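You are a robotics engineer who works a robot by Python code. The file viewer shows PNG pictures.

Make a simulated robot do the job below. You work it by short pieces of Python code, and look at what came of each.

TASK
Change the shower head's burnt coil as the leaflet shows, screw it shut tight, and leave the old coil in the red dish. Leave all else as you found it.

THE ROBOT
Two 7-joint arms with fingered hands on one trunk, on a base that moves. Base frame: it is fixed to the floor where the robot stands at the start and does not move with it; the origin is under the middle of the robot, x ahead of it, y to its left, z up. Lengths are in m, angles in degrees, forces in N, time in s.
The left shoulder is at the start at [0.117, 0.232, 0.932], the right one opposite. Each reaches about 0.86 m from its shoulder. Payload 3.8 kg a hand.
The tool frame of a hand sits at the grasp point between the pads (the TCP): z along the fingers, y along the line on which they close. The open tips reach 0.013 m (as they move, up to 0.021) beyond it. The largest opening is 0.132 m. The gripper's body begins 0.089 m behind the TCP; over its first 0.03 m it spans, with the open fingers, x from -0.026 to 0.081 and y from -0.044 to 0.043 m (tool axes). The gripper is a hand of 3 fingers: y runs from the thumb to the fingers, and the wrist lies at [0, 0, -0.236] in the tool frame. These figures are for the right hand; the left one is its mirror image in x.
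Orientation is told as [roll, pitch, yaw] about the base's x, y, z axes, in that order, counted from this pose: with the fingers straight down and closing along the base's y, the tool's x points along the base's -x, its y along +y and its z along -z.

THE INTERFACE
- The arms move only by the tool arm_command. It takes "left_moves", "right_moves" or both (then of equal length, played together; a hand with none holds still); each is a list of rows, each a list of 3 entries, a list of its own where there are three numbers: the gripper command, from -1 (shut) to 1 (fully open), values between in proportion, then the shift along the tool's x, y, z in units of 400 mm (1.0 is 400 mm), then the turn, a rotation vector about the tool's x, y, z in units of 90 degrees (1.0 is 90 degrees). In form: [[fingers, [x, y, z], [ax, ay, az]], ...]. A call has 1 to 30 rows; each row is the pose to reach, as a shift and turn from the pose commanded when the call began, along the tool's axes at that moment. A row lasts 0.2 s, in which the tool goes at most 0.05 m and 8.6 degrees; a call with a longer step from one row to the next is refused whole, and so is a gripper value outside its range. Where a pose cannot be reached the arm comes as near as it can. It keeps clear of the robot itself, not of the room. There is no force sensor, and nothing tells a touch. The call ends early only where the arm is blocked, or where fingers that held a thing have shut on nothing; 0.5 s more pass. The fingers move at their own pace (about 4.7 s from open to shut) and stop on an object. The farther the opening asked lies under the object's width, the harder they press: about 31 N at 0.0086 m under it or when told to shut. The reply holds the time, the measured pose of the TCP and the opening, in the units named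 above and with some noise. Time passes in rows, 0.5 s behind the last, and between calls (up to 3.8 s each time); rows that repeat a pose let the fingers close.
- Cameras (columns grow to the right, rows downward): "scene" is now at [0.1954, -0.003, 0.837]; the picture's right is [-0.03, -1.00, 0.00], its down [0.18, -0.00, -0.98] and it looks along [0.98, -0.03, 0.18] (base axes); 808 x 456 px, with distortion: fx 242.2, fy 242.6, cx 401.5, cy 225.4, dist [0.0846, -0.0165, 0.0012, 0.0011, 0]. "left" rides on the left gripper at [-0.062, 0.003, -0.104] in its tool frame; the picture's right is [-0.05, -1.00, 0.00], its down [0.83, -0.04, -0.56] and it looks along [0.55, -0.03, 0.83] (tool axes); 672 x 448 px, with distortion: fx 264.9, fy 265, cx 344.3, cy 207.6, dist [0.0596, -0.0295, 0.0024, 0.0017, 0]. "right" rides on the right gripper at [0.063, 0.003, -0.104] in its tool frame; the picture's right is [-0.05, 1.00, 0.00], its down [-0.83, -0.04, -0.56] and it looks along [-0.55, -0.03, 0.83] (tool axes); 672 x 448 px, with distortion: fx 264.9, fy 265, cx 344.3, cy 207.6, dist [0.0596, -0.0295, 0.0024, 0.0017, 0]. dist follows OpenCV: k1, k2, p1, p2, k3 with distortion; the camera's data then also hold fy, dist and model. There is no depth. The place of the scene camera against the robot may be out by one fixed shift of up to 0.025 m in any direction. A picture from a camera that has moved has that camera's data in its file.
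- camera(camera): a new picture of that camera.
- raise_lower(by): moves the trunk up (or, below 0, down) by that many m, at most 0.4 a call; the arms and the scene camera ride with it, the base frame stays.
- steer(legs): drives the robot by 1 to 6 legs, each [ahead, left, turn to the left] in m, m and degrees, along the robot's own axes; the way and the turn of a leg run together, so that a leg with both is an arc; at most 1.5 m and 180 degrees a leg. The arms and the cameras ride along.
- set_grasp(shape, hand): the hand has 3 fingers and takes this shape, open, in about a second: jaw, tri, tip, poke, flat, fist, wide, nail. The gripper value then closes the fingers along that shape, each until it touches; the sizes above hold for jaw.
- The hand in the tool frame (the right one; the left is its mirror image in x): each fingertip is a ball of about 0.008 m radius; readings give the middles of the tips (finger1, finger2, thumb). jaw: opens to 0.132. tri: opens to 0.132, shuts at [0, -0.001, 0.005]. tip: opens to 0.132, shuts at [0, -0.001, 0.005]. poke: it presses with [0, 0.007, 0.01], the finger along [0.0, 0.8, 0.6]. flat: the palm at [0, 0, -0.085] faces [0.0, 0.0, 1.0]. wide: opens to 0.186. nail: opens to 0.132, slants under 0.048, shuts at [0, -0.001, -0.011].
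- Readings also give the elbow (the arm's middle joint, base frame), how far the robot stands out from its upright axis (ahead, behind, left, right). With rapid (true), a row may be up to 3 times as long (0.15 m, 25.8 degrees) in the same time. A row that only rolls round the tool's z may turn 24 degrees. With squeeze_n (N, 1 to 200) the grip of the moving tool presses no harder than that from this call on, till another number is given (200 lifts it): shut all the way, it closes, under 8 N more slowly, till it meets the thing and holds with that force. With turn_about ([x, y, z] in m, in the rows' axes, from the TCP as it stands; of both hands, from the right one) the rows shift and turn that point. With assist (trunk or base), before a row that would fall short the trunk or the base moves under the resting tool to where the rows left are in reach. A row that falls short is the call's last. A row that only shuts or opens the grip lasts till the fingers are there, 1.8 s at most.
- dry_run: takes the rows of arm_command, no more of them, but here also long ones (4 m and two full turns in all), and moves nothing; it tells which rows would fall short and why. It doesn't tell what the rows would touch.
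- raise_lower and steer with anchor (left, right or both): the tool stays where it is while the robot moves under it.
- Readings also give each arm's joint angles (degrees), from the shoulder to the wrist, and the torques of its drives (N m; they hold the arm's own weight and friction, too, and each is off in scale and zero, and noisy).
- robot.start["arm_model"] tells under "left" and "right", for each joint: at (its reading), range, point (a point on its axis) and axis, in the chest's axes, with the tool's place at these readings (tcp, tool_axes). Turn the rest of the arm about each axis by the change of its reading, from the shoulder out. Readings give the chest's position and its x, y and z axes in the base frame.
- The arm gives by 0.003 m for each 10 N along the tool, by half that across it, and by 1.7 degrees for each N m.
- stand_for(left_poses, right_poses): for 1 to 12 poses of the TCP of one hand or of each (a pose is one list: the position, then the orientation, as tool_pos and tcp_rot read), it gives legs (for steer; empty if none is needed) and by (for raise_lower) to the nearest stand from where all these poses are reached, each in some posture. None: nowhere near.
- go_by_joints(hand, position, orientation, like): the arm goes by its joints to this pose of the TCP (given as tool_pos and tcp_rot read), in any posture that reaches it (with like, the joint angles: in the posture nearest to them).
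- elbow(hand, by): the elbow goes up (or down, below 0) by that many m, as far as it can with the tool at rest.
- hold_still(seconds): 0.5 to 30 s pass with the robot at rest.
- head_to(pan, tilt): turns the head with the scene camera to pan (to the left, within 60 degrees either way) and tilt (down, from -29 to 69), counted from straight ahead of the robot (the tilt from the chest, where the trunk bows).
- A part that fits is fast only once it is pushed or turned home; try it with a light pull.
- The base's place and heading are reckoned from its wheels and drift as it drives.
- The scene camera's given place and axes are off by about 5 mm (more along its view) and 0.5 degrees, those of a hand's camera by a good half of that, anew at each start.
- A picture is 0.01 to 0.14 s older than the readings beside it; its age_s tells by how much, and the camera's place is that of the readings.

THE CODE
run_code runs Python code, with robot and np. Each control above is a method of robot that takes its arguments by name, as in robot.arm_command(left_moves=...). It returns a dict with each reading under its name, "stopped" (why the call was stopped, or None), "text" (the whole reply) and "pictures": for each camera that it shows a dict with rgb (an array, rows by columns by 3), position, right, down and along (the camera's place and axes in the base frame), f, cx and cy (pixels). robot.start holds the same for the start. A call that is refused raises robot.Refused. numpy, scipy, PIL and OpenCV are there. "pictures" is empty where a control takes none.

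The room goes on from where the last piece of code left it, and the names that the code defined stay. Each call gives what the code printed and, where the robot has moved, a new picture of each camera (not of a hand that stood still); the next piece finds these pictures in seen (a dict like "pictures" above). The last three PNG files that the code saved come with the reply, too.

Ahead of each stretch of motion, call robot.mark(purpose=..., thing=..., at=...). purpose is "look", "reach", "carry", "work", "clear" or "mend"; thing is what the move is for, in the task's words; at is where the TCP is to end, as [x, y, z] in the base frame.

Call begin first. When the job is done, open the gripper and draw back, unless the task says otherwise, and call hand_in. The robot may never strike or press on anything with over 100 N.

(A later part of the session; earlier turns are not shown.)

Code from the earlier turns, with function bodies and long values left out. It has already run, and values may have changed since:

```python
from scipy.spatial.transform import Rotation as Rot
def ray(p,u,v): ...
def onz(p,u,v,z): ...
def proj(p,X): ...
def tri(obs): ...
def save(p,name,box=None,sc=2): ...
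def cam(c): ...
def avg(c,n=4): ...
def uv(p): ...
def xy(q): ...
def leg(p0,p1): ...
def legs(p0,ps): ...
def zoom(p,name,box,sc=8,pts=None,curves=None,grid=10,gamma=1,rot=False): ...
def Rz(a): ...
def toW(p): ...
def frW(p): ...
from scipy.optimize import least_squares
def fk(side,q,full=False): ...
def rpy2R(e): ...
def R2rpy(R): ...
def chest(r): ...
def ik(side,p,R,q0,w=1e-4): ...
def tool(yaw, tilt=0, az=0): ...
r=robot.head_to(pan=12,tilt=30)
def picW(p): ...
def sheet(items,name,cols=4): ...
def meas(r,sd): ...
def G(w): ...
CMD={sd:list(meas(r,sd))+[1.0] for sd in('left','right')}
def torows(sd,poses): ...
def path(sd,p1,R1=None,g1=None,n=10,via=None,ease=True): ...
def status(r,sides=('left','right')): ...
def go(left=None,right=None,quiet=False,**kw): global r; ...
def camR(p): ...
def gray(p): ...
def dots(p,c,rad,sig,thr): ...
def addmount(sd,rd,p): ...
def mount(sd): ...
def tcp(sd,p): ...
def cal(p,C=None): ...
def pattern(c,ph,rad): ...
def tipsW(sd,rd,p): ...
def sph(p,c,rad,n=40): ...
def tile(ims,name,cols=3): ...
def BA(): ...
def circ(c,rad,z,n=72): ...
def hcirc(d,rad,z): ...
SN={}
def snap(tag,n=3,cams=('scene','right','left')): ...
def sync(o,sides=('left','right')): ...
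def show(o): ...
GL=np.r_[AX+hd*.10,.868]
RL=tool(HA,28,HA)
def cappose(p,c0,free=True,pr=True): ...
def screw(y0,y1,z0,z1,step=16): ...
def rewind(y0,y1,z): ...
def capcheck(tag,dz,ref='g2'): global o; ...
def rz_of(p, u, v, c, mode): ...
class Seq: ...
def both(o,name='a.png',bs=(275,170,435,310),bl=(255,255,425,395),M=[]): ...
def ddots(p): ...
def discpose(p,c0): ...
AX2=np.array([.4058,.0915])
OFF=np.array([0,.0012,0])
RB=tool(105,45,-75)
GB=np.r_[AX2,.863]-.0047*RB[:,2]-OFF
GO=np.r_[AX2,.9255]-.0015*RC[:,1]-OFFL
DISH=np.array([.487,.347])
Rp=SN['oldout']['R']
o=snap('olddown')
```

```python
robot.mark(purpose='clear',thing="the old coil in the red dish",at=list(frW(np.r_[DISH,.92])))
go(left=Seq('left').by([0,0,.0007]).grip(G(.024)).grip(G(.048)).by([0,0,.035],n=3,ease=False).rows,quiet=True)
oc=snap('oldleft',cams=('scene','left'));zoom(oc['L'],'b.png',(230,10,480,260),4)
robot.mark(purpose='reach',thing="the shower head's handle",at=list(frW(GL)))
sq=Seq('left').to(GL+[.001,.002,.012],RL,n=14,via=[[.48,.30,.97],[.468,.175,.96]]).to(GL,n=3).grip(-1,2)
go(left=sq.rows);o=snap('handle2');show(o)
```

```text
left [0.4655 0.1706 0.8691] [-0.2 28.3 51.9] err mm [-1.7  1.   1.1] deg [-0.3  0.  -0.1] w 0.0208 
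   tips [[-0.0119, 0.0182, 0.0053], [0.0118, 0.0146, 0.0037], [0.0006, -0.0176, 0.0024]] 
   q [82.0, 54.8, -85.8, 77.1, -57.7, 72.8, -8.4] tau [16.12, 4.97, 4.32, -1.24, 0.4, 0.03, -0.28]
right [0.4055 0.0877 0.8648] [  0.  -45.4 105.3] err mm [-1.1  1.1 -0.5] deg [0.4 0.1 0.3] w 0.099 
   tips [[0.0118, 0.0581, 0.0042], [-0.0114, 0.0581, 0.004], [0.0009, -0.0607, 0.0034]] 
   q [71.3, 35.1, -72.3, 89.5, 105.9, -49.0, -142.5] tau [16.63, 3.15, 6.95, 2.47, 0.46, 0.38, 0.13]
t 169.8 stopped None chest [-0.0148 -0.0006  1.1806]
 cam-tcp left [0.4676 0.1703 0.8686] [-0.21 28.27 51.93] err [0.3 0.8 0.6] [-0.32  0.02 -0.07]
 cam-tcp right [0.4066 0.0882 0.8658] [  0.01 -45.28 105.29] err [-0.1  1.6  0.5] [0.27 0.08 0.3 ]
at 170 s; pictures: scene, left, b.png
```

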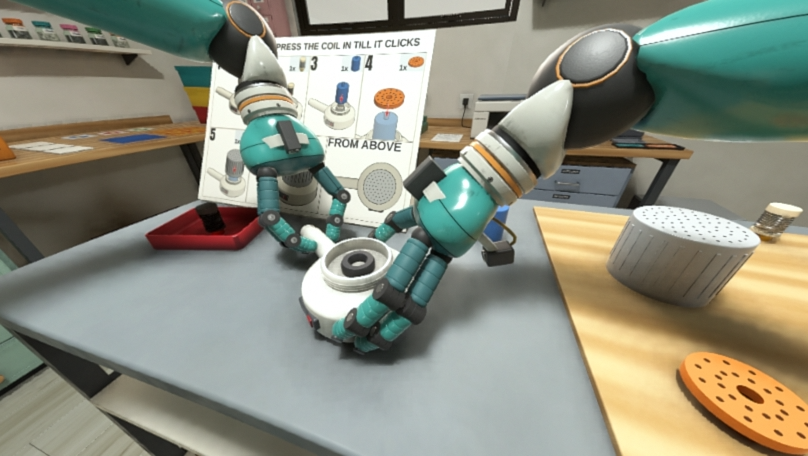

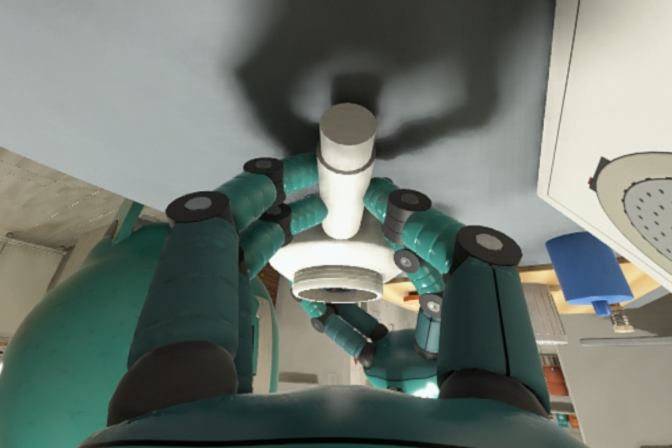

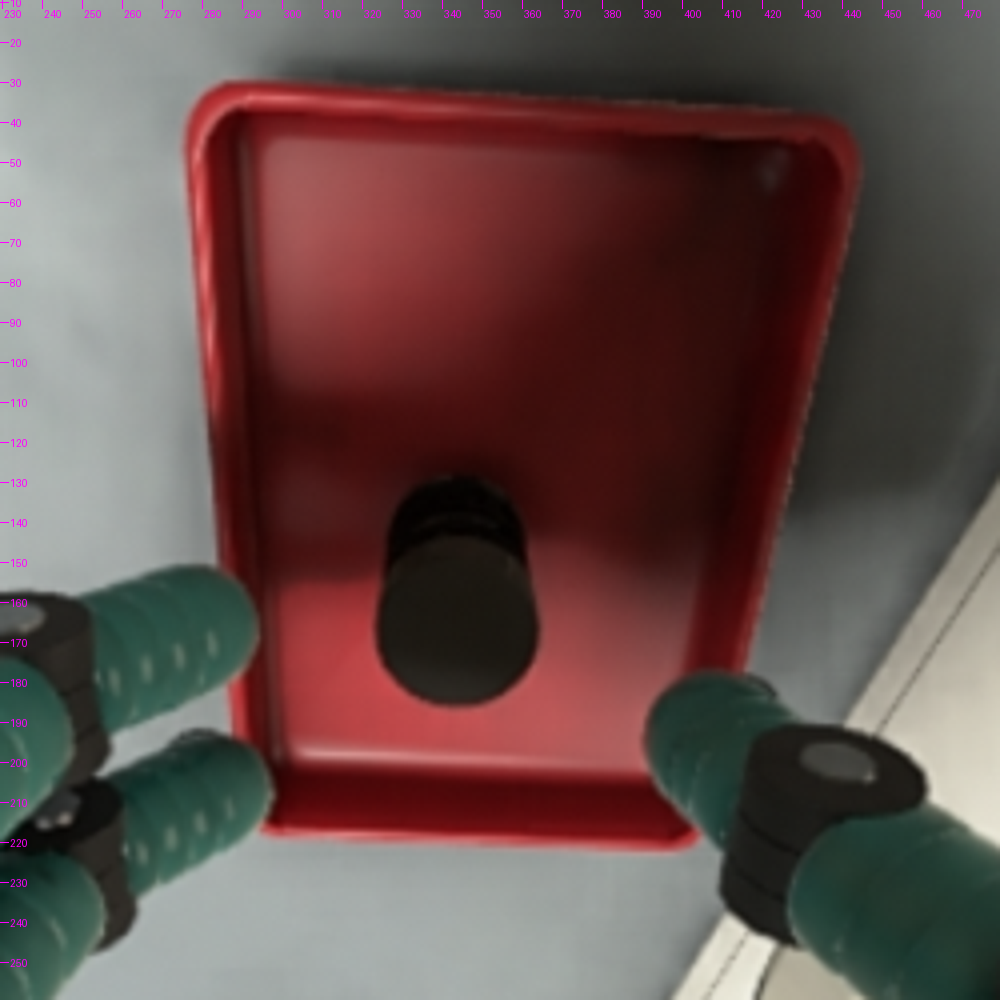

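```python
NC=np.array([.6195,-.389]);RN=tool(20);GN=np.r_[NC,.889]-.0015*RN[:,1]-OFF
robot.mark(purpose='clear',thing="the shower head's body",at=list(frW(GB-.05*RB[:,2]+[0,0,.015])))
go(right=Seq('right').grip(1).to(GB-.05*RB[:,2]+[0,0,.015],n=4,ease=False).rows,quiet=True)
robot.mark(purpose='reach',thing="the new coil",at=list(frW(GN)))
sq=Seq('right').to(GN+[0,0,.028],RN,G(.05),n=20,via=[[.44,0,1.02],np.r_[NC+[-.02,.02],1.03]])
d=robot.dry_run(right_moves=torows('right',sq.rows))['text'];print(d)
go(right=sq.rows);o=snap('newpre');show(o)
zoom(o['R'],'r.png',(270,100,430,230),8,curves=[proj(cal(o['R']),circ(NC,.0115,z,36)) for z in(.8945,.858)])
```

```text
every row is in reach
right fingertips at the last pose, as now bent (base frame): [[-4.041, 0.032, 0.91], [-4.058, 0.049, 0.91], [-3.942, 0.145, 0.91]]
left [0.4651 0.1703 0.8692] [-0.2 28.3 51.9] err mm [-2.2  0.7  1.2] deg [-0.3  0.  -0.1] w 0.0207 
   tips [[-0.0119, 0.0182, 0.0053], [0.0118, 0.0146, 0.0037], [0.0006, -0.0176, 0.0024]] 
   q [83.1, 55.0, -87.5, 77.4, -56.6, 71.9, -8.8] tau [15.54, 4.67, 4.02, -1.24, 0.44, 0.05, -0.31]
right [ 0.6194 -0.389   0.9147] [ 0.1 -0.3 20.4] err mm [-0.6  2.6 -2.3] deg [ 0.2 -0.2  0.4] w 0.0499 
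   tips [[0.0124, 0.0326, 0.0051], [-0.0122, 0.0329, 0.0052], [0.0005, -0.034, 0.0041]] 
   q [87.7, 47.1, -84.1, 31.6, 102.0, -82.1, -108.7] tau [18.95, 5.92, 3.04, -0.4, -0.04, 0.12, 0.24]
t 177.0 stopped None chest [-0.0146 -0.0006  1.1803]
 cam-tcp left [0.4671 0.17   0.8687] [-0.22 28.25 51.93] err [-0.2  0.5  0.7] [-0.31  0.   -0.07]
 cam-tcp right [ 0.6216 -0.3889  0.9152] [-0.   -0.27 20.45] err [ 1.6  2.7 -1.8] [ 0.09 -0.25  0.45]
at 177 s; pictures: scene, right, r.png
```

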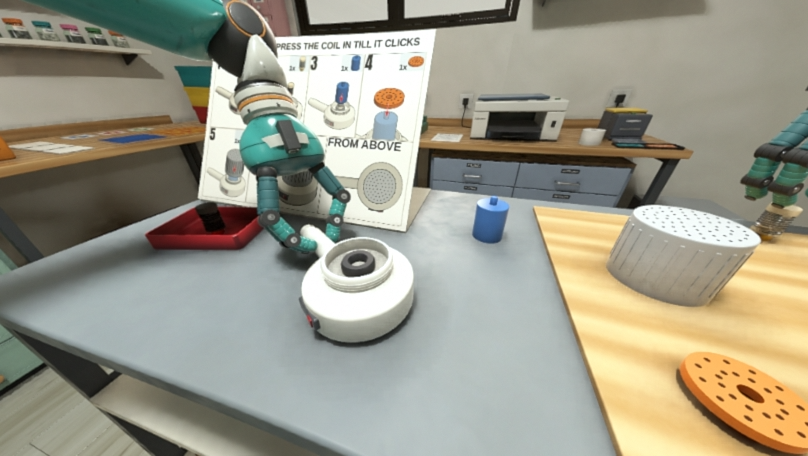

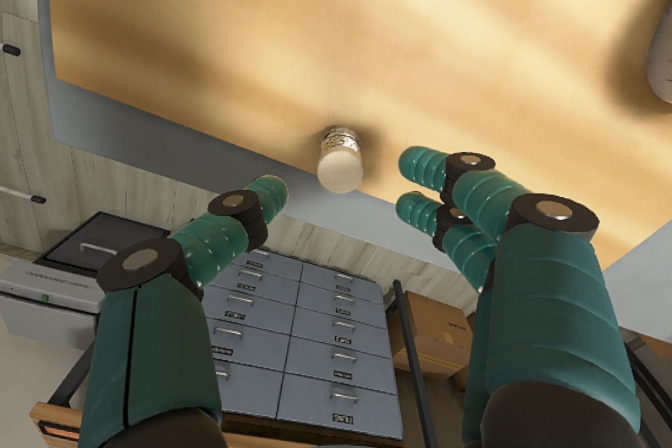

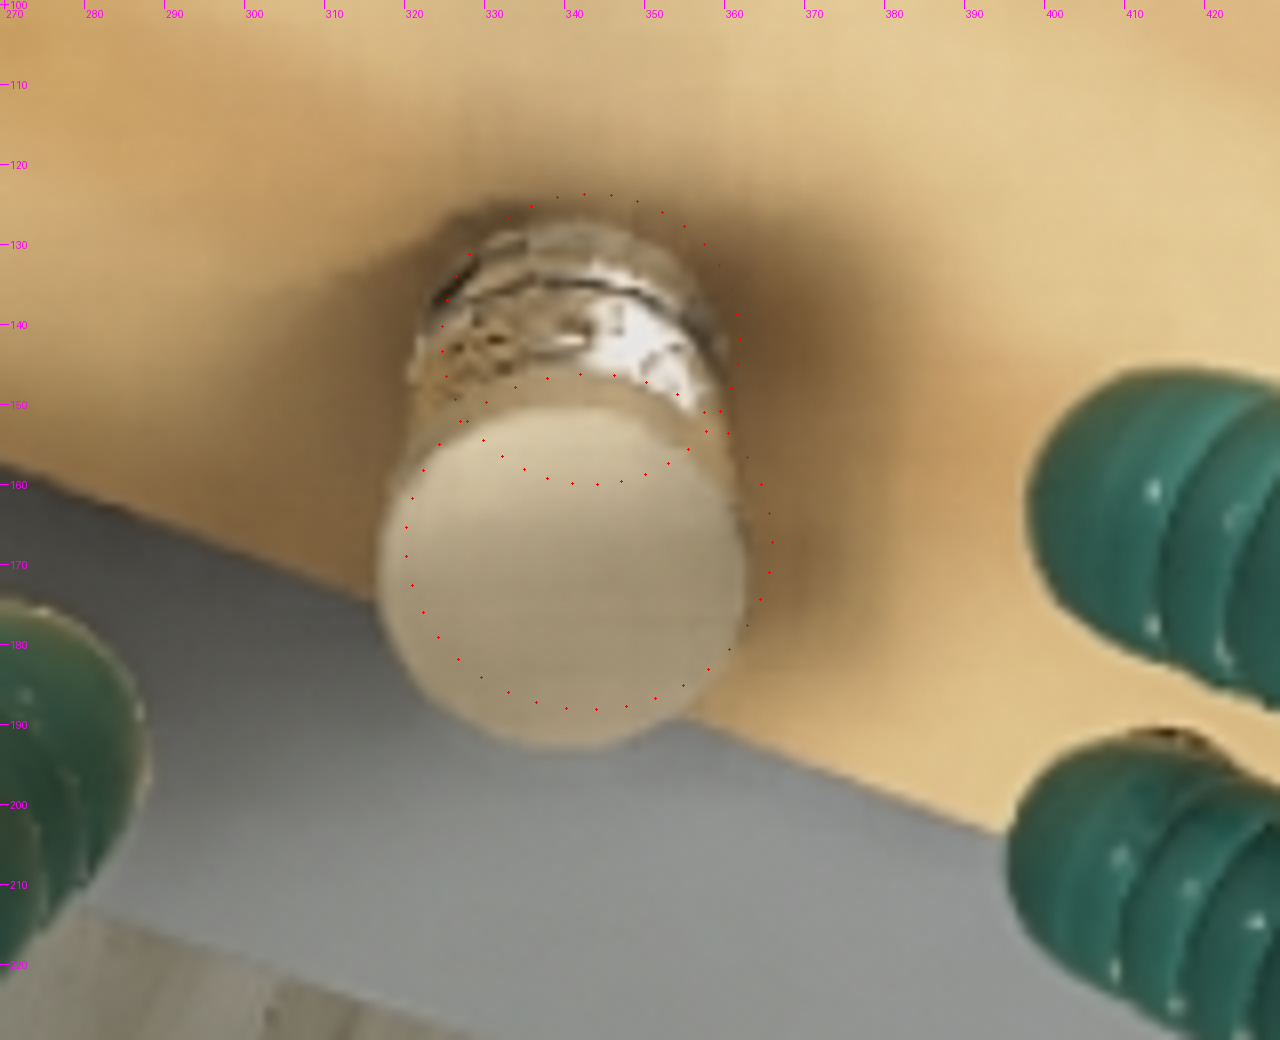

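```python
t,R=tcp('right',o['R']);X=onz(cal(o['R']),339.7,172.4,.8945);e=R.T@(X-t);print(X,e)
dl=R@(e-[-.0004,.0012,0]);GN2=np.r_[CMD['right'][0][:2]+dl[:2],.8895]
go(right=Seq('right').to(GN2,g=G(.036),n=6).rows);o=snap('newpre2');show(o)
zoom(o['R'],'r.png',(270,120,430,250),8,curves=[proj(cal(o['R']),circ(X,.0115,z,36)) for z in(.8945,.858)]+[sph(cal(o['R']),c,.008) for c in tipsW('right',r,o['R'])])
```

```text
[ 0.6222 -0.39    0.8945] [-0.0001 -0.0012  0.0207]
left [0.4651 0.1703 0.8691] [-0.2 28.3 51.9] err mm [-2.2  0.7  1.1] deg [-0.3  0.  -0.1] w 0.0207 
   tips [[-0.0119, 0.0182, 0.0053], [0.0118, 0.0146, 0.0037], [0.0006, -0.0176, 0.0024]] 
   q [83.2, 55.0, -87.5, 77.4, -56.6, 71.9, -8.8] tau [15.94, 5.48, 3.74, -0.92, 0.33, 0.04, -0.3]
right [ 0.6218 -0.392   0.887 ] [ 0.1 -0.3 20.4] err mm [ 1.1  1.9 -2.5] deg [ 0.2 -0.2  0.4] w 0.0357 
   tips [[0.0114, 0.0264, 0.0052], [-0.0128, 0.0257, 0.005], [-0.0001, -0.0269, 0.0047]] 
   q [85.2, 43.8, -83.2, 26.0, 101.5, -80.4, -111.7] tau [19.17, 5.82, 3.1, -0.38, -0.11, 0.11, 0.18]
t 178.6 stopped None chest [-0.0144 -0.0005  1.1803]
 cam-tcp left [0.467  0.17   0.8686] [-0.2  28.28 51.93] err [-0.3  0.4  0.6] [-0.33  0.03 -0.07]
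 cam-tcp right [ 0.6214 -0.3917  0.8867] [ 0.12 -0.25 20.4 ] err [ 0.7  2.2 -2.8] [ 0.2  -0.19  0.4 ]
at 179 s; pictures: scene, right, r.png
```

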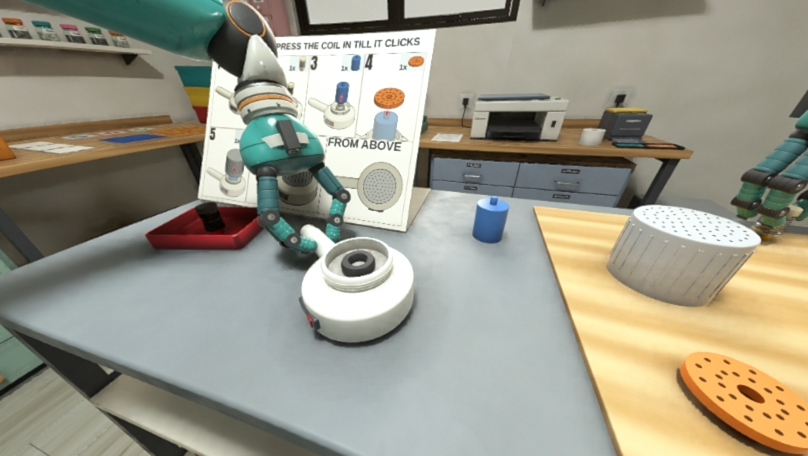

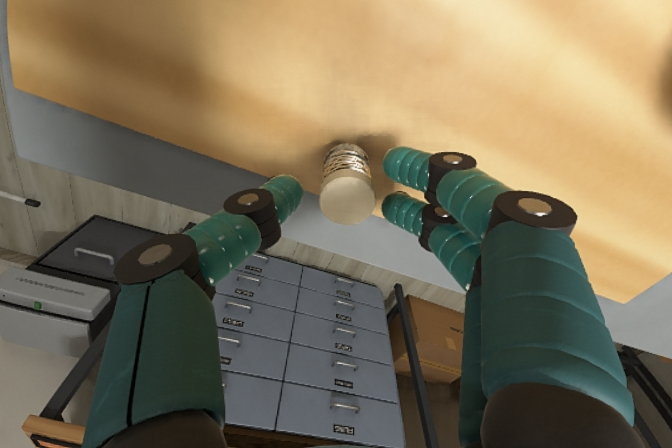

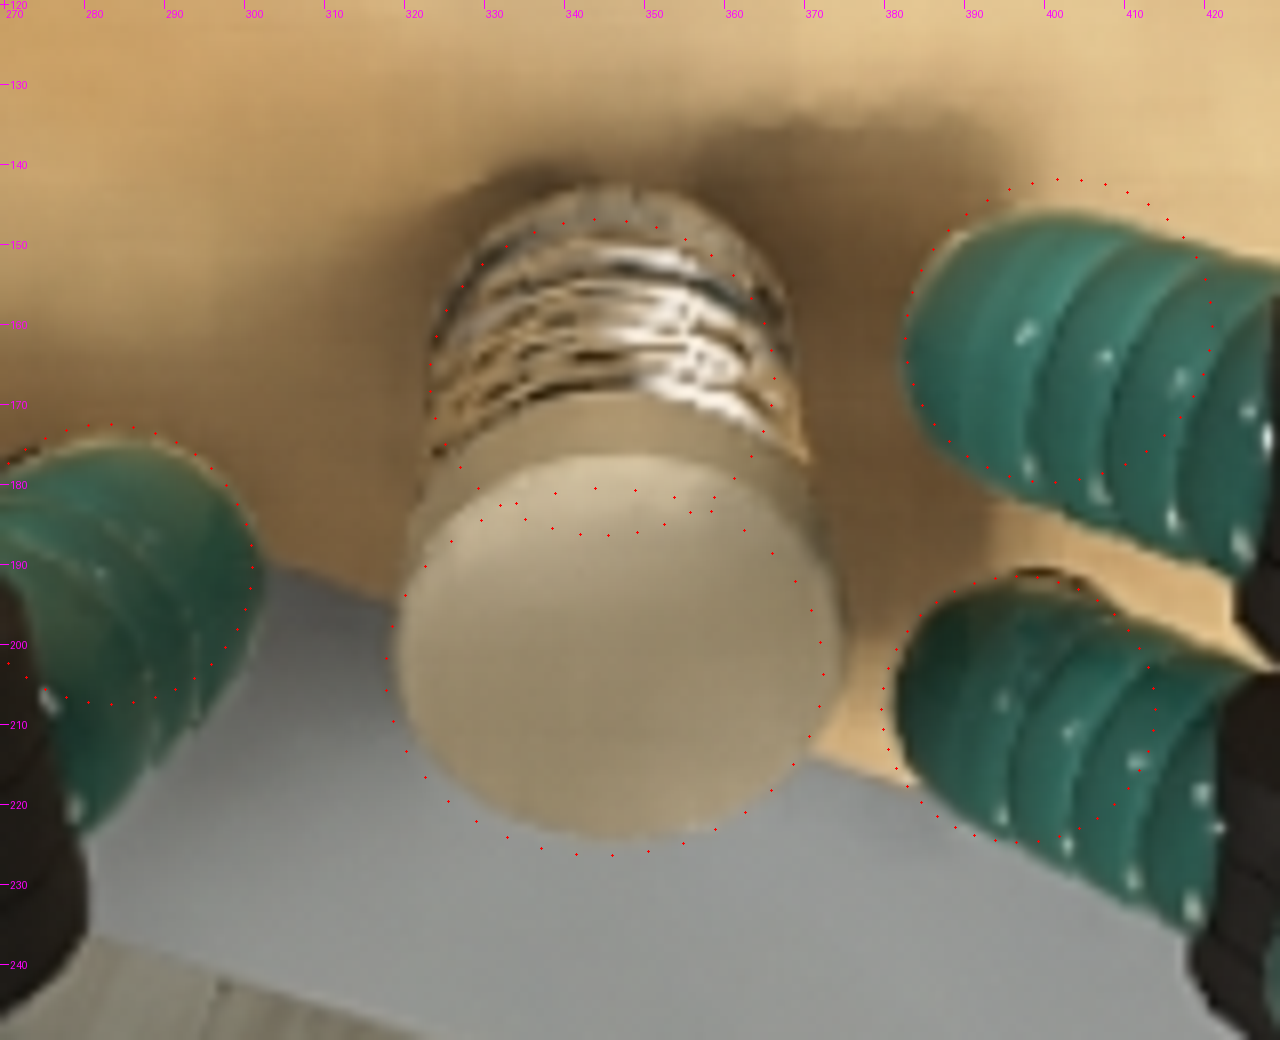

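```python
t,R=tcp('right',o['R']);X=onz(cal(o['R']),346.7,201.2,.8945);print(R.T@(X-t))
go(right=Seq('right').grip(-1,2).rows,squeeze_n=5,quiet=True);print(r['right_grip_width'],r['right_fingertips']);o=snap('newsoft',cams=('right',))
go(right=Seq('right').grip(-1,1).rows,squeeze_n=200);o=snap('newgrip');show(o)
tile([zoom(SN[k]['R'],None,(290,120,405,250),4.5) for k in('newpre2','newsoft','newgrip')],'a.png',3)
```

```text
[ 0.0003  0.0022 -0.0078]
0.015 [[0.0126, 0.0158, 0.0058], [-0.0122, 0.0149, 0.0063], [0.0003, -0.0171, 0.0039]]
left [0.4651 0.1703 0.8691] [-0.2 28.3 51.9] err mm [-2.2  0.7  1.1] deg [-0.3  0.  -0.1] w 0.0207 
   tips [[-0.0119, 0.0182, 0.0053], [0.0118, 0.0146, 0.0037], [0.0006, -0.0176, 0.0024]] 
   q [83.1, 55.0, -87.5, 77.4, -56.6, 71.9, -8.8] tau [15.85, 5.42, 3.86, -0.83, 0.33, 0.01, -0.28]
right [ 0.6217 -0.392   0.8871] [ 0.1 -0.3 20.4] err mm [ 1.   2.  -2.4] deg [ 0.2 -0.2  0.4] w 0.016 
   tips [[0.0123, 0.0152, 0.0051], [-0.0117, 0.0137, 0.0045], [0.0002, -0.0145, 0.0026]] 
   q [85.2, 43.8, -83.2, 26.1, 101.5, -80.4, -111.7] tau [19.42, 6.09, 3.01, -0.16, -0.04, 0.07, 0.14]
t 180.9 stopped None chest [-0.0144 -0.0005  1.1803]
 cam-tcp left [0.467  0.17   0.8686] [-0.21 28.27 51.93] err [-0.3  0.5  0.6] [-0.33  0.02 -0.07]
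 cam-tcp right [ 0.6213 -0.3919  0.8867] [ 0.11 -0.24 20.38] err [ 0.6  2.1 -2.8] [ 0.18 -0.19  0.38]
at 181 s; pictures: scene, right, a.png
```

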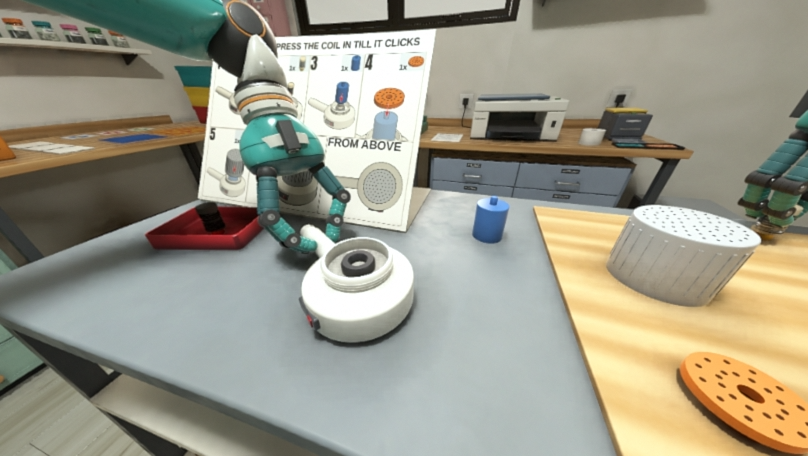

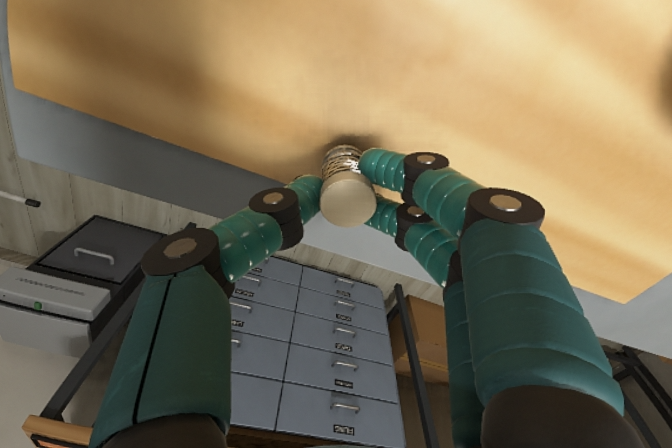

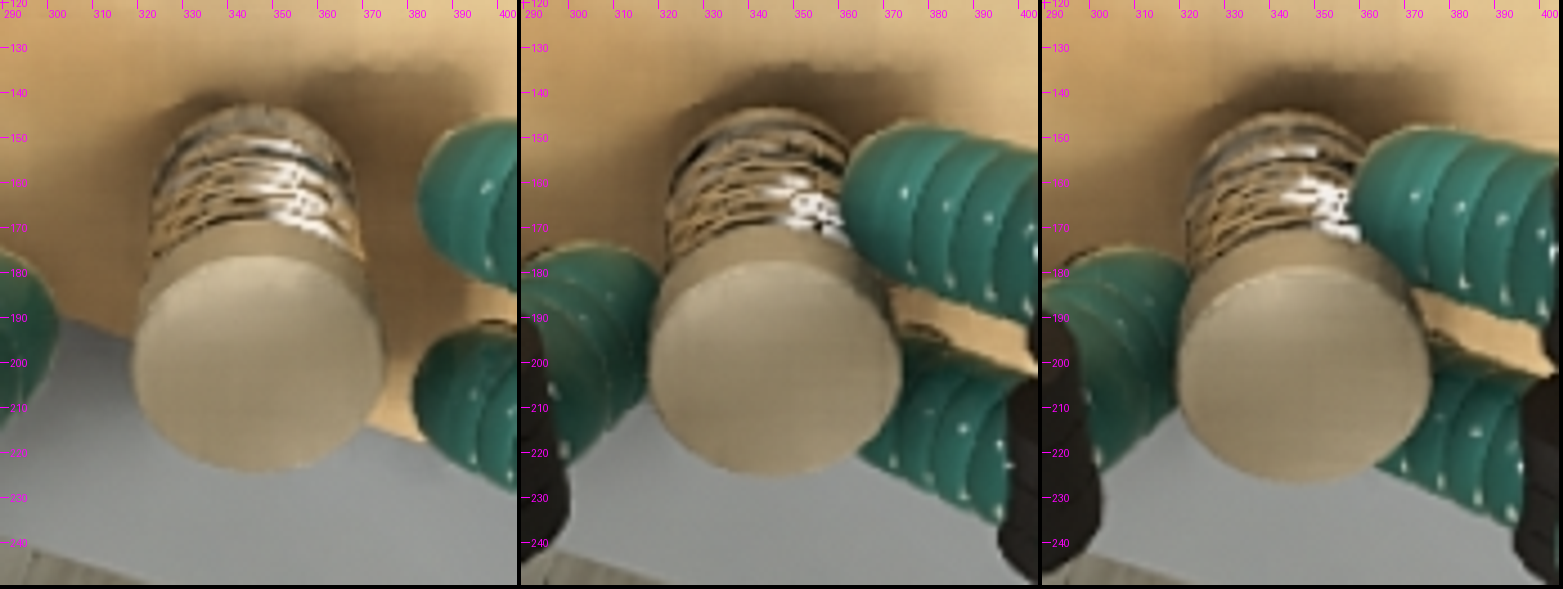

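```python
robot.mark(purpose='carry',thing="the new coil to its socket",at=list(frW(np.r_[AX2,.925])))
RI=tool(24)
sq=Seq('right').by([0,0,.015],n=3,ease=False).to(np.r_[AX2,.947]-OFF,RI,n=19,via=[np.r_[NC,1.03],np.r_[AX2,1.04]])
go(right=sq.rows);o=snap('newover',4);show(o)
tile([zoom(o['S'],None,(305,190,405,295),7.5),zoom(o['L'],None,(285,275,390,390),7)],'a.png',2);zoom(o['R'],'r.png',(270,85,420,240),8)
```

```text
Traceback (most recent call last):
  File "code56", line 4, in <module>
    go(right=sq.rows);o=snap('newover',4);show(o)
    ~~^^^^^^^^^^^^^^^
  File "code17", line 31, in go
    r=robot.arm_command(**a,**kw)
Refused: row 12 steps farther than a row can; nothing moved
at 181 s; pictures: scene
```

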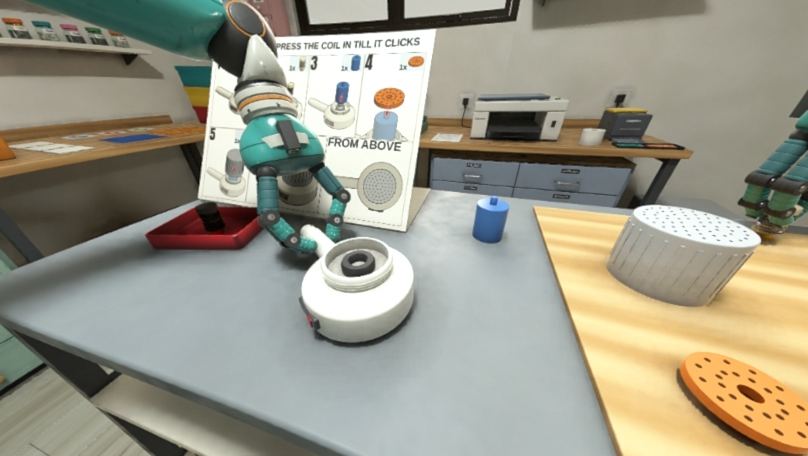

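```python
sq=Seq('right').by([0,0,.015],n=3,ease=False).to(np.r_[AX2,.947]-OFF,RI,n=24,via=[np.r_[NC,1.03],np.r_[AX2,1.04]])
go(right=sq.rows);o=snap('newover',4);show(o)
tile([zoom(o['S'],None,(305,190,405,295),7.5),zoom(o['L'],None,(285,275,390,390),7)],'a.png',2);zoom(o['R'],'r.png',(270,85,420,240),8)
```

```text
left [0.4651 0.1704 0.8691] [-0.2 28.3 51.9] err mm [-2.1  0.8  1.1] deg [-0.3  0.  -0.1] w 0.0207 
   tips [[-0.0119, 0.0182, 0.0053], [0.0118, 0.0146, 0.0037], [0.0006, -0.0176, 0.0024]] 
   q [83.0, 54.9, -87.6, 77.2, -56.6, 72.0, -8.9] tau [15.63, 6.01, 4.08, -0.93, 0.4, 0.03, -0.23]
right [0.407  0.0906 0.9495] [ 0.1 -0.3 24.4] err mm [1.2 0.3 2.5] deg [ 0.2 -0.2  0.4] w 0.016 
   tips [[0.0123, 0.0152, 0.0051], [-0.0117, 0.0137, 0.0045], [0.0002, -0.0145, 0.0026]] 
   q [105.2, 20.2, -85.0, 84.2, 98.6, -78.9, -30.1] tau [16.2, 4.44, 6.12, -0.41, -0.13, 0.13, 0.2]
t 186.7 stopped None chest [-0.0149 -0.0005  1.1807]
 cam-tcp left [0.4669 0.1701 0.8686] [-0.2  28.27 51.93] err [-0.3  0.6  0.6] [-0.32  0.03 -0.08]
 cam-tcp right [0.4056 0.0917 0.9493] [ 0.13 -0.38 24.33] err [-0.2  1.4  2.3] [ 0.27 -0.3   0.33]
at 187 s; pictures: scene, right, a.png, r.png
```

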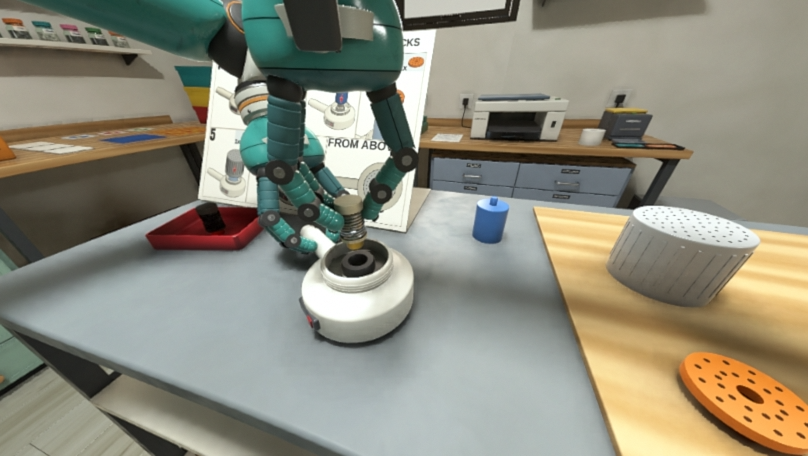

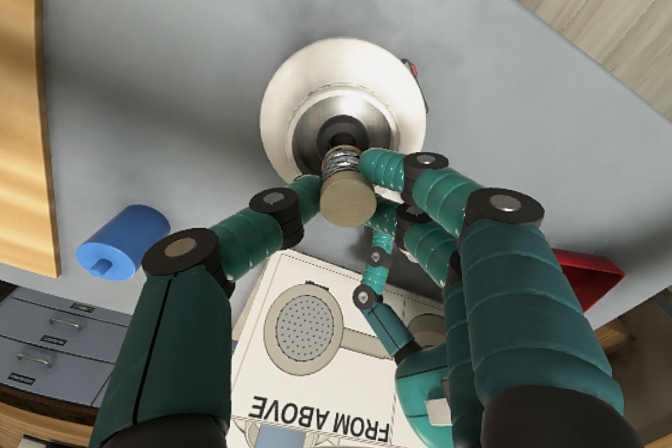

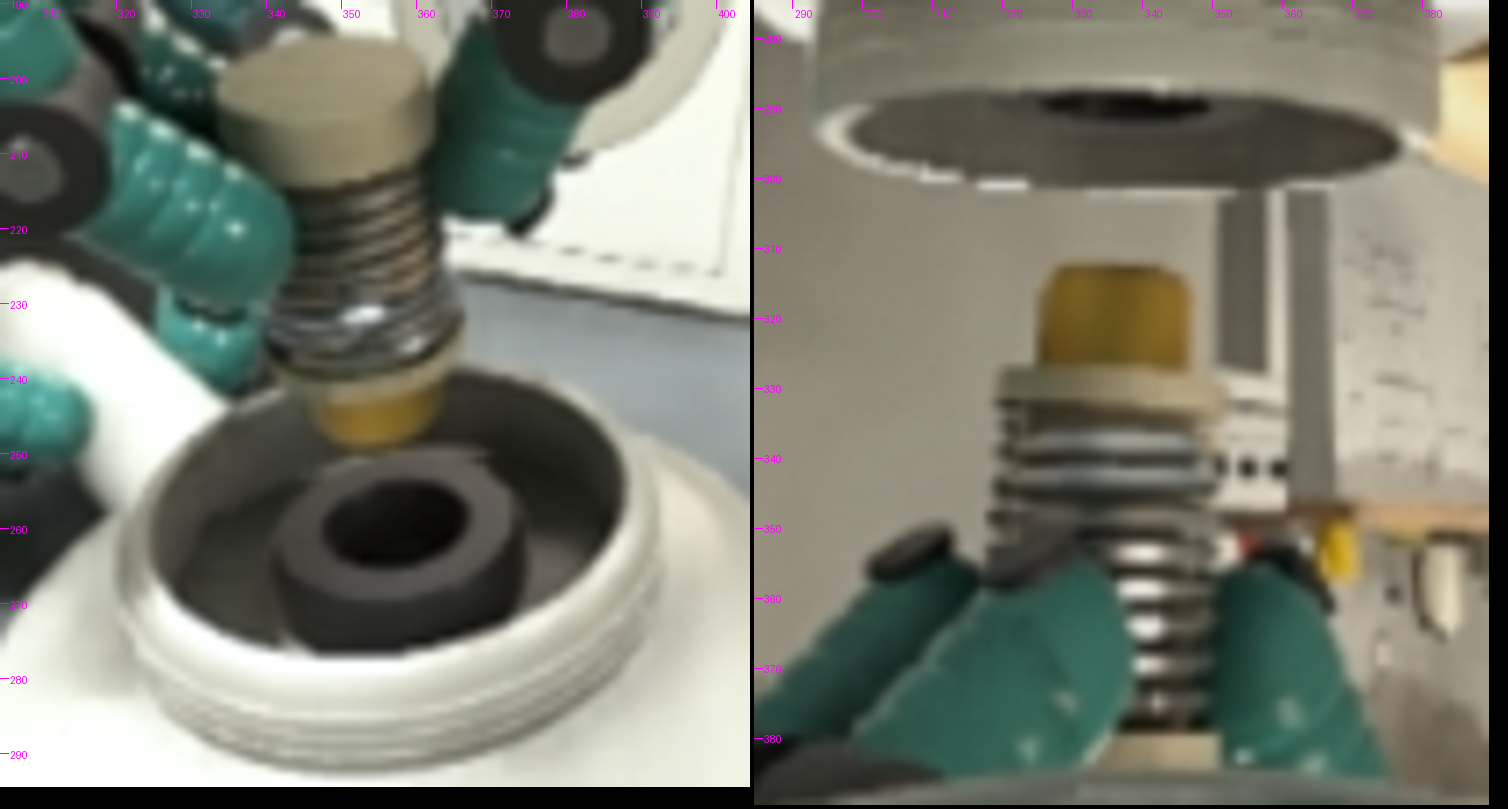

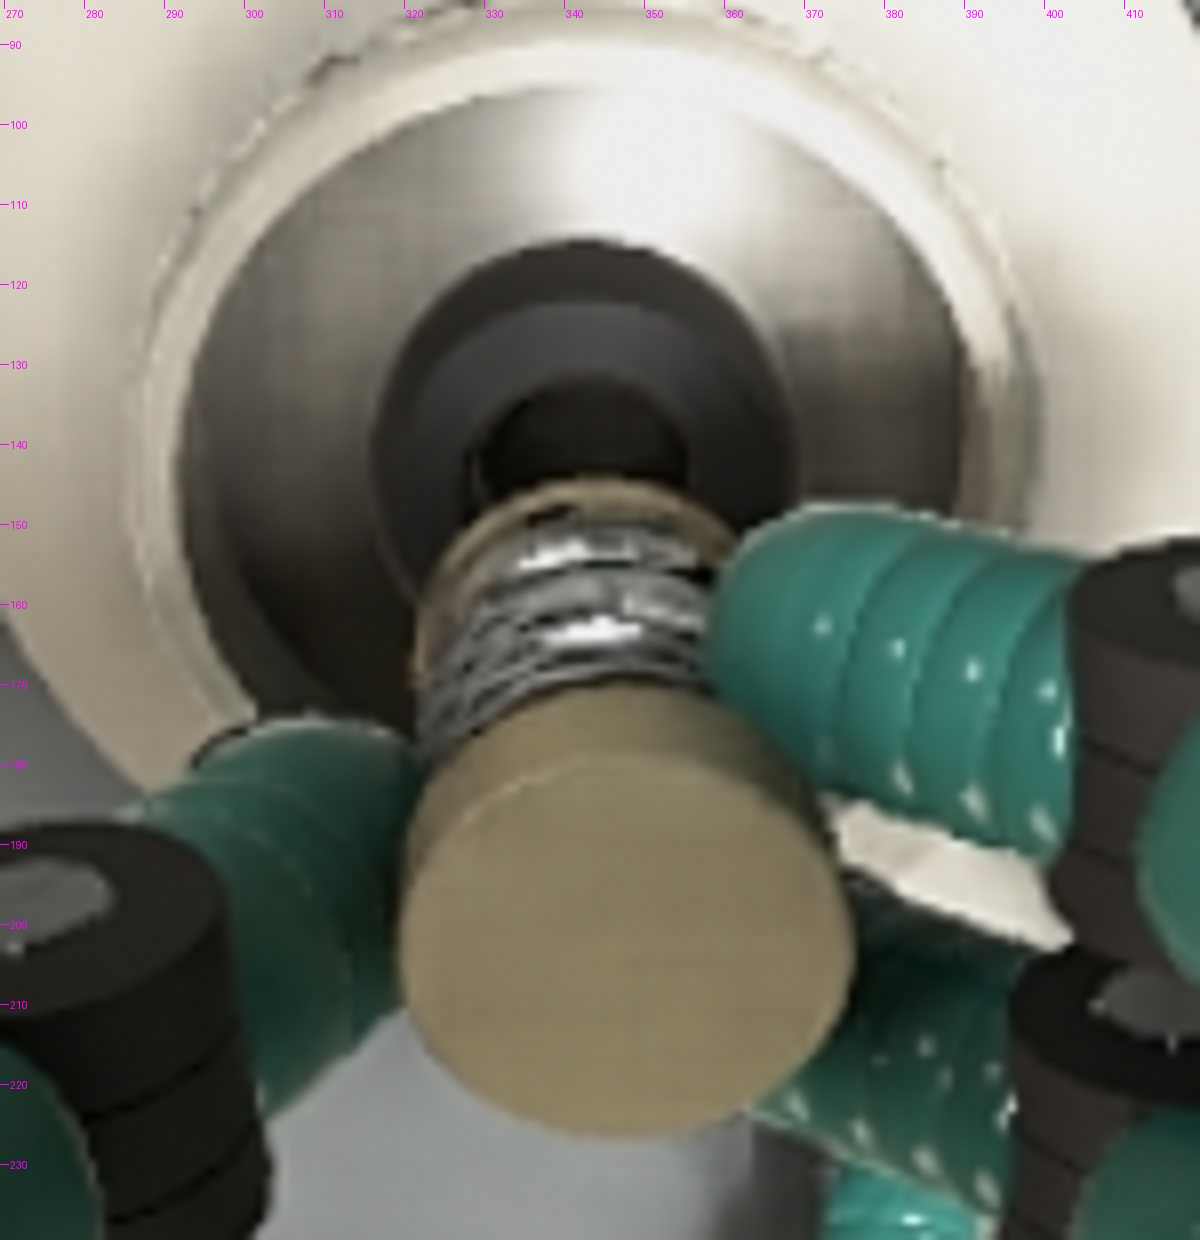

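```python
def axis_of(t): 
    a=np.array([np.tan(np.radians(t[0])),np.tan(np.radians(t[1])),1.]);return a/np.linalg.norm(a)
def circ3(c,a,rad,n=120):
    e1=np.cross([0,1,0],a);e1/=np.linalg.norm(e1);e2=np.cross(a,e1);th=np.arange(n+1)*2*np.pi/n
    return c+rad*(np.outer(np.cos(th),e1)+np.outer(np.sin(th),e2))
def cdist(q,c,a,rad,px):
    pp=proj(q,circ3(c,a,rad));A=pp[:-1];B=pp[1:]-A;px=np.array(px,float)
    t=np.clip(((px-A)*B).sum(1)/(B*B).sum(1),0,1);e=px-A-t[:,None]*B;d=np.linalg.norm(e,axis=1);i=d.argmin()
    return d[i]*np.sign(B[i,0]*e[i,1]-B[i,1]*e[i,0])
def fitpart(o,obs,p0,drawc=None):
    cams={k:cal(o[k]) for k in 'SRL'}
    def cs(x):
        out={}
        for i,k in enumerate('SRL'):
            q=dict(cams[k]);q['position']=q['position']+x[7+3*i:10+3*i];out[k]=q
        return out
    def f(x):
        C=cs(x);res=[]
        for k,what,rad,h,pts in obs:
            q=C[k]
            c,a=(np.r_[x[:2],0],np.array([0,0,1.])) if what=='b' else (x[2:5],axis_of(x[5:7]))
            for px in pts:
                if h is None:
                    d=ray(q,*px);n=np.cross(d,a);n/=np.linalg.norm(n);res.append((abs((c-q['position'])@n)-rad)/.0007)
                else: res.append(cdist(q,c+a*h,a,rad,px))
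        return np.r_[np.array(res)/.4,x[7:10]/.0004,x[10:]/.001,x[5:7]/5]
    z=least_squares(f,np.r_[AX2,p0,0,0,np.zeros(9)],x_scale=[.001]*5+[1,1]+[.001]*9,loss='soft_l1',f_scale=2);x=z.x
    cov=np.linalg.inv(z.jac.T@z.jac);J=np.zeros((2,16));J[0,0]=J[1,1]=-1;J[0,2]=J[1,3]=1
    print('body',x[:2],'part',x[2:5],'off mm',(x[2:4]-x[:2])*1e3,'+-',np.sqrt(np.diag(J@cov@J.T))*1e3,'lean',x[5:7].round(2),'+-',np.sqrt(np.diag(cov))[5:7].round(2),'\n cam shifts',(x[7:]*1e3).round(1),'res',(z.fun[:-11]*.4).round(1))
    return x,cs(x)
obs=[('R','b',.030,.900,[(291.7,143.5),(343,95.3),(390.3,138)]),('R','b',.0165,.886,[(342.5,114.3)]),('R','b',.0165,None,[(315.8,143),(369,143)]),
('R','p',.0116,.0105,[(343.5,144.3),(321,167)]),('R','p',.0116,.0465,[(319.4,202),(376,201),(347.5,226.6),(347.5,178.7)]),
('S','b',.0095,.8965,[(347.3,260.3),(367,258),(358,253.3),(356,265)]),('S','b',.030,.900,[(353,276.5),(324.3,260),(387.7,254)]),
('S','p',.0116,.0465,[(333.3,202),(361.3,199),(349,194.3)]),('S','p',.007,0,[(353.5,249.3)]),('S','p',.0116,.0105,[(352,243.3)]),('S','p',.008,None,[(346,244),(363.2,242)]),
('L','b',.030,.900,[(298,293.5),(376.5,295.3),(337,287.5),(337,301.3)]),('L','p',.008,None,[(325.3,322),(346.6,322)]),('L','p',.007,0,[(336,312.2)]),('L','p',.0116,None,[(319.2,329),(351.5,331)]),('L','p',.0116,.0385,[(342,379.5)])]
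x,C=fitpart(o,obs,np.r_[AX2,.910])
def drawfit(o,x,C,part,body,boxes,name='a.png'):
    a=axis_of(x[5:7]);M=[circ3(x[2:5]+a*h,a,rad,40) for rad,h in part]+[circ(x[:2],rad,z,50) for rad,z in body]
    tile([zoom(o[k],None,b,520/(b[2]-b[0]),curves=[proj(C[k],m) for m in M]) for k,b in boxes.items()],name,3)
drawfit(o,x,C,[(.007,0),(.0116,.0105),(.0116,.0465)],[(.03,.9),(.0095,.8965)],dict(S=(305,190,405,295),L=(285,275,390,390),R=(280,85,410,240)))
```

```text
body [0.4048 0.0908] part [0.4044 0.091  0.9128] off mm [-0.396   0.1936] +- [0.2969 0.2522] lean [-0.57  2.62] +- [0.39 0.33] 
 cam shifts [ 0.1 -0.   0.4 -0.2 -0.6 -0.  -0.5  0.7  1.1] res [-0.3  0.1 -2.2  0.4 -0.8 -0.4  0.3  0.3 -0.2  0.3  0.5  0.1 -0.  -0.1
 -0.5  0.  -0.6  0.2 -0.2 -0.4  0.6 -0.  -0.1  0.6  0.  -0.4 -0.3 -0.5
  0.  -0.8 -0.6 -0.3  0.3 -0.1 -0.1 -0.3]
at 187 s; pictures: a.png
```

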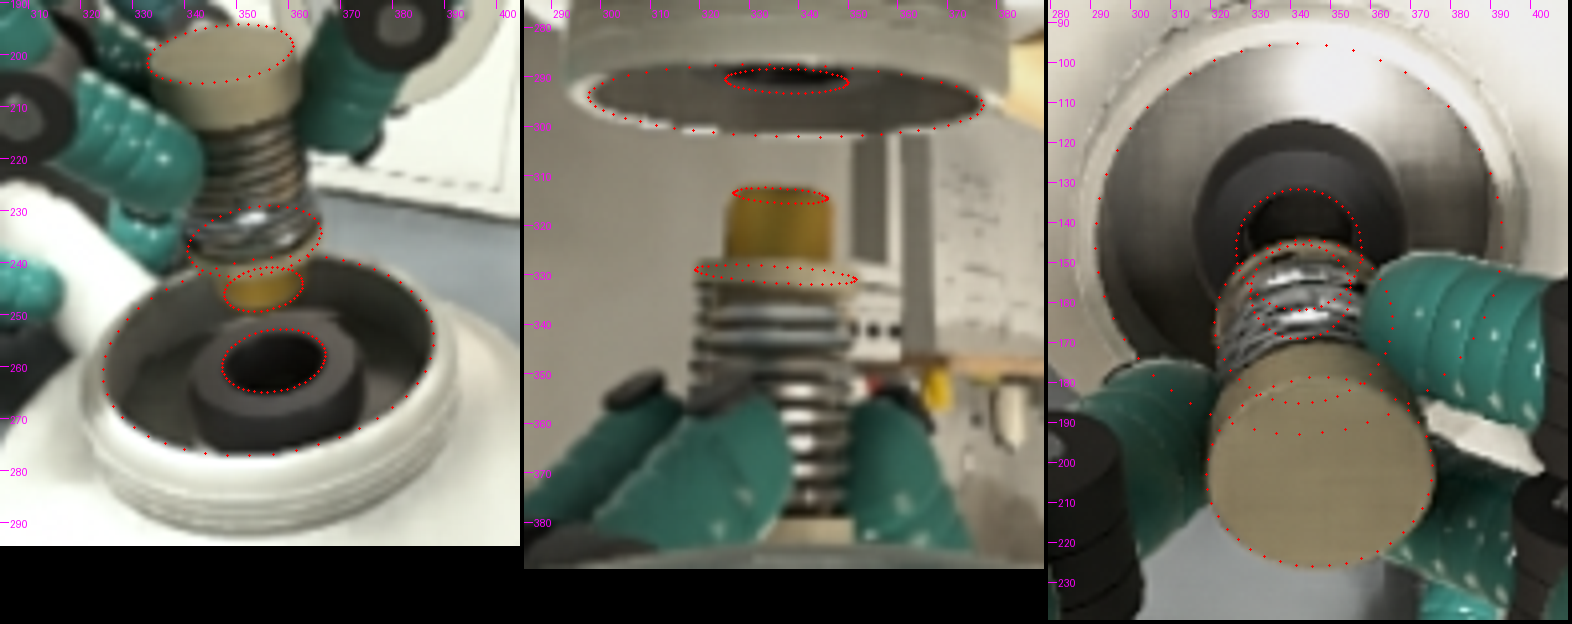

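```python
def straighten(x,ztarget,o):
    a=axis_of(x[5:7]);Rc=Rot.from_rotvec(np.cross(a,[0,0,1])).as_matrix()
    t=(tcp('right',o['R'])[0]+x[10:13]+meas(o['r'],'right')[0])/2
    tn=np.r_[x[:2],ztarget]+Rc@(t-x[2:5])
    return CMD['right'][0]+tn-t,Rc@CMD['right'][1]
p,R=straighten(x,.9005,o);print(p-CMD['right'][0])
go(right=Seq('right').to(p,R,n=5).rows);o=snap('newmouth',4);show(o)
x2=x.copy();x2[2:5]=np.r_[x[:2],.9005];x2[5:7]=0
C2={}
for i,k in enumerate('SRL'):
    C2[k]=cal(o[k]);C2[k]['position']=C2[k]['position']+x[7+3*i:10+3*i]
drawfit(o,x2,C2,[(.007,0),(.0116,.0105),(.0116,.0465)],[(.03,.9)],dict(S=(305,190,405,295),L=(285,275,390,390),R=(280,85,410,240)),'b.png')
tile([zoom(o['S'],None,(315,195,400,285),9),zoom(o['L'],None,(292,275,382,385),8)],'a.png',2);zoom(o['R'],'r.png',(270,85,420,240),8)
```

```text
[ 0.0008 -0.0019 -0.0124]
left [0.4651 0.1704 0.8691] [-0.2 28.3 51.9] err mm [-2.1  0.8  1.1] deg [-0.3  0.  -0.1] w 0.0207 
   tips [[-0.0119, 0.0182, 0.0053], [0.0118, 0.0146, 0.0037], [0.0006, -0.0176, 0.0024]] 
   q [83.1, 55.0, -87.5, 77.4, -56.6, 71.9, -8.8] tau [15.61, 5.17, 4.05, -0.86, 0.43, 0.03, -0.29]
right [0.4054 0.0879 0.9353] [ 2.9 -0.6 24.4] err mm [-1.2 -0.5  0.7] deg [0.3 0.1 0.4] w 0.016 
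   tips [[0.0123, 0.0152, 0.0051], [-0.0117, 0.0137, 0.0045], [0.0002, -0.0145, 0.0026]] 
   q [103.5, 21.8, -85.9, 86.0, 98.4, -75.2, -30.5] tau [16.54, 4.71, 6.7, -0.19, -0.02, 0.15, 0.14]
t 188.0 stopped None chest [-0.0145 -0.0006  1.1804]
 cam-tcp left [0.4669 0.1701 0.8687] [-0.21 28.26 51.93] err [-0.4  0.5  0.7] [-0.32  0.02 -0.08]
 cam-tcp right [0.405  0.089  0.9349] [ 2.84 -0.52 24.34] err [-1.5  0.6  0.2] [0.19 0.11 0.36]
at 188 s; pictures: scene, right, b.png, a.png, r.png
```

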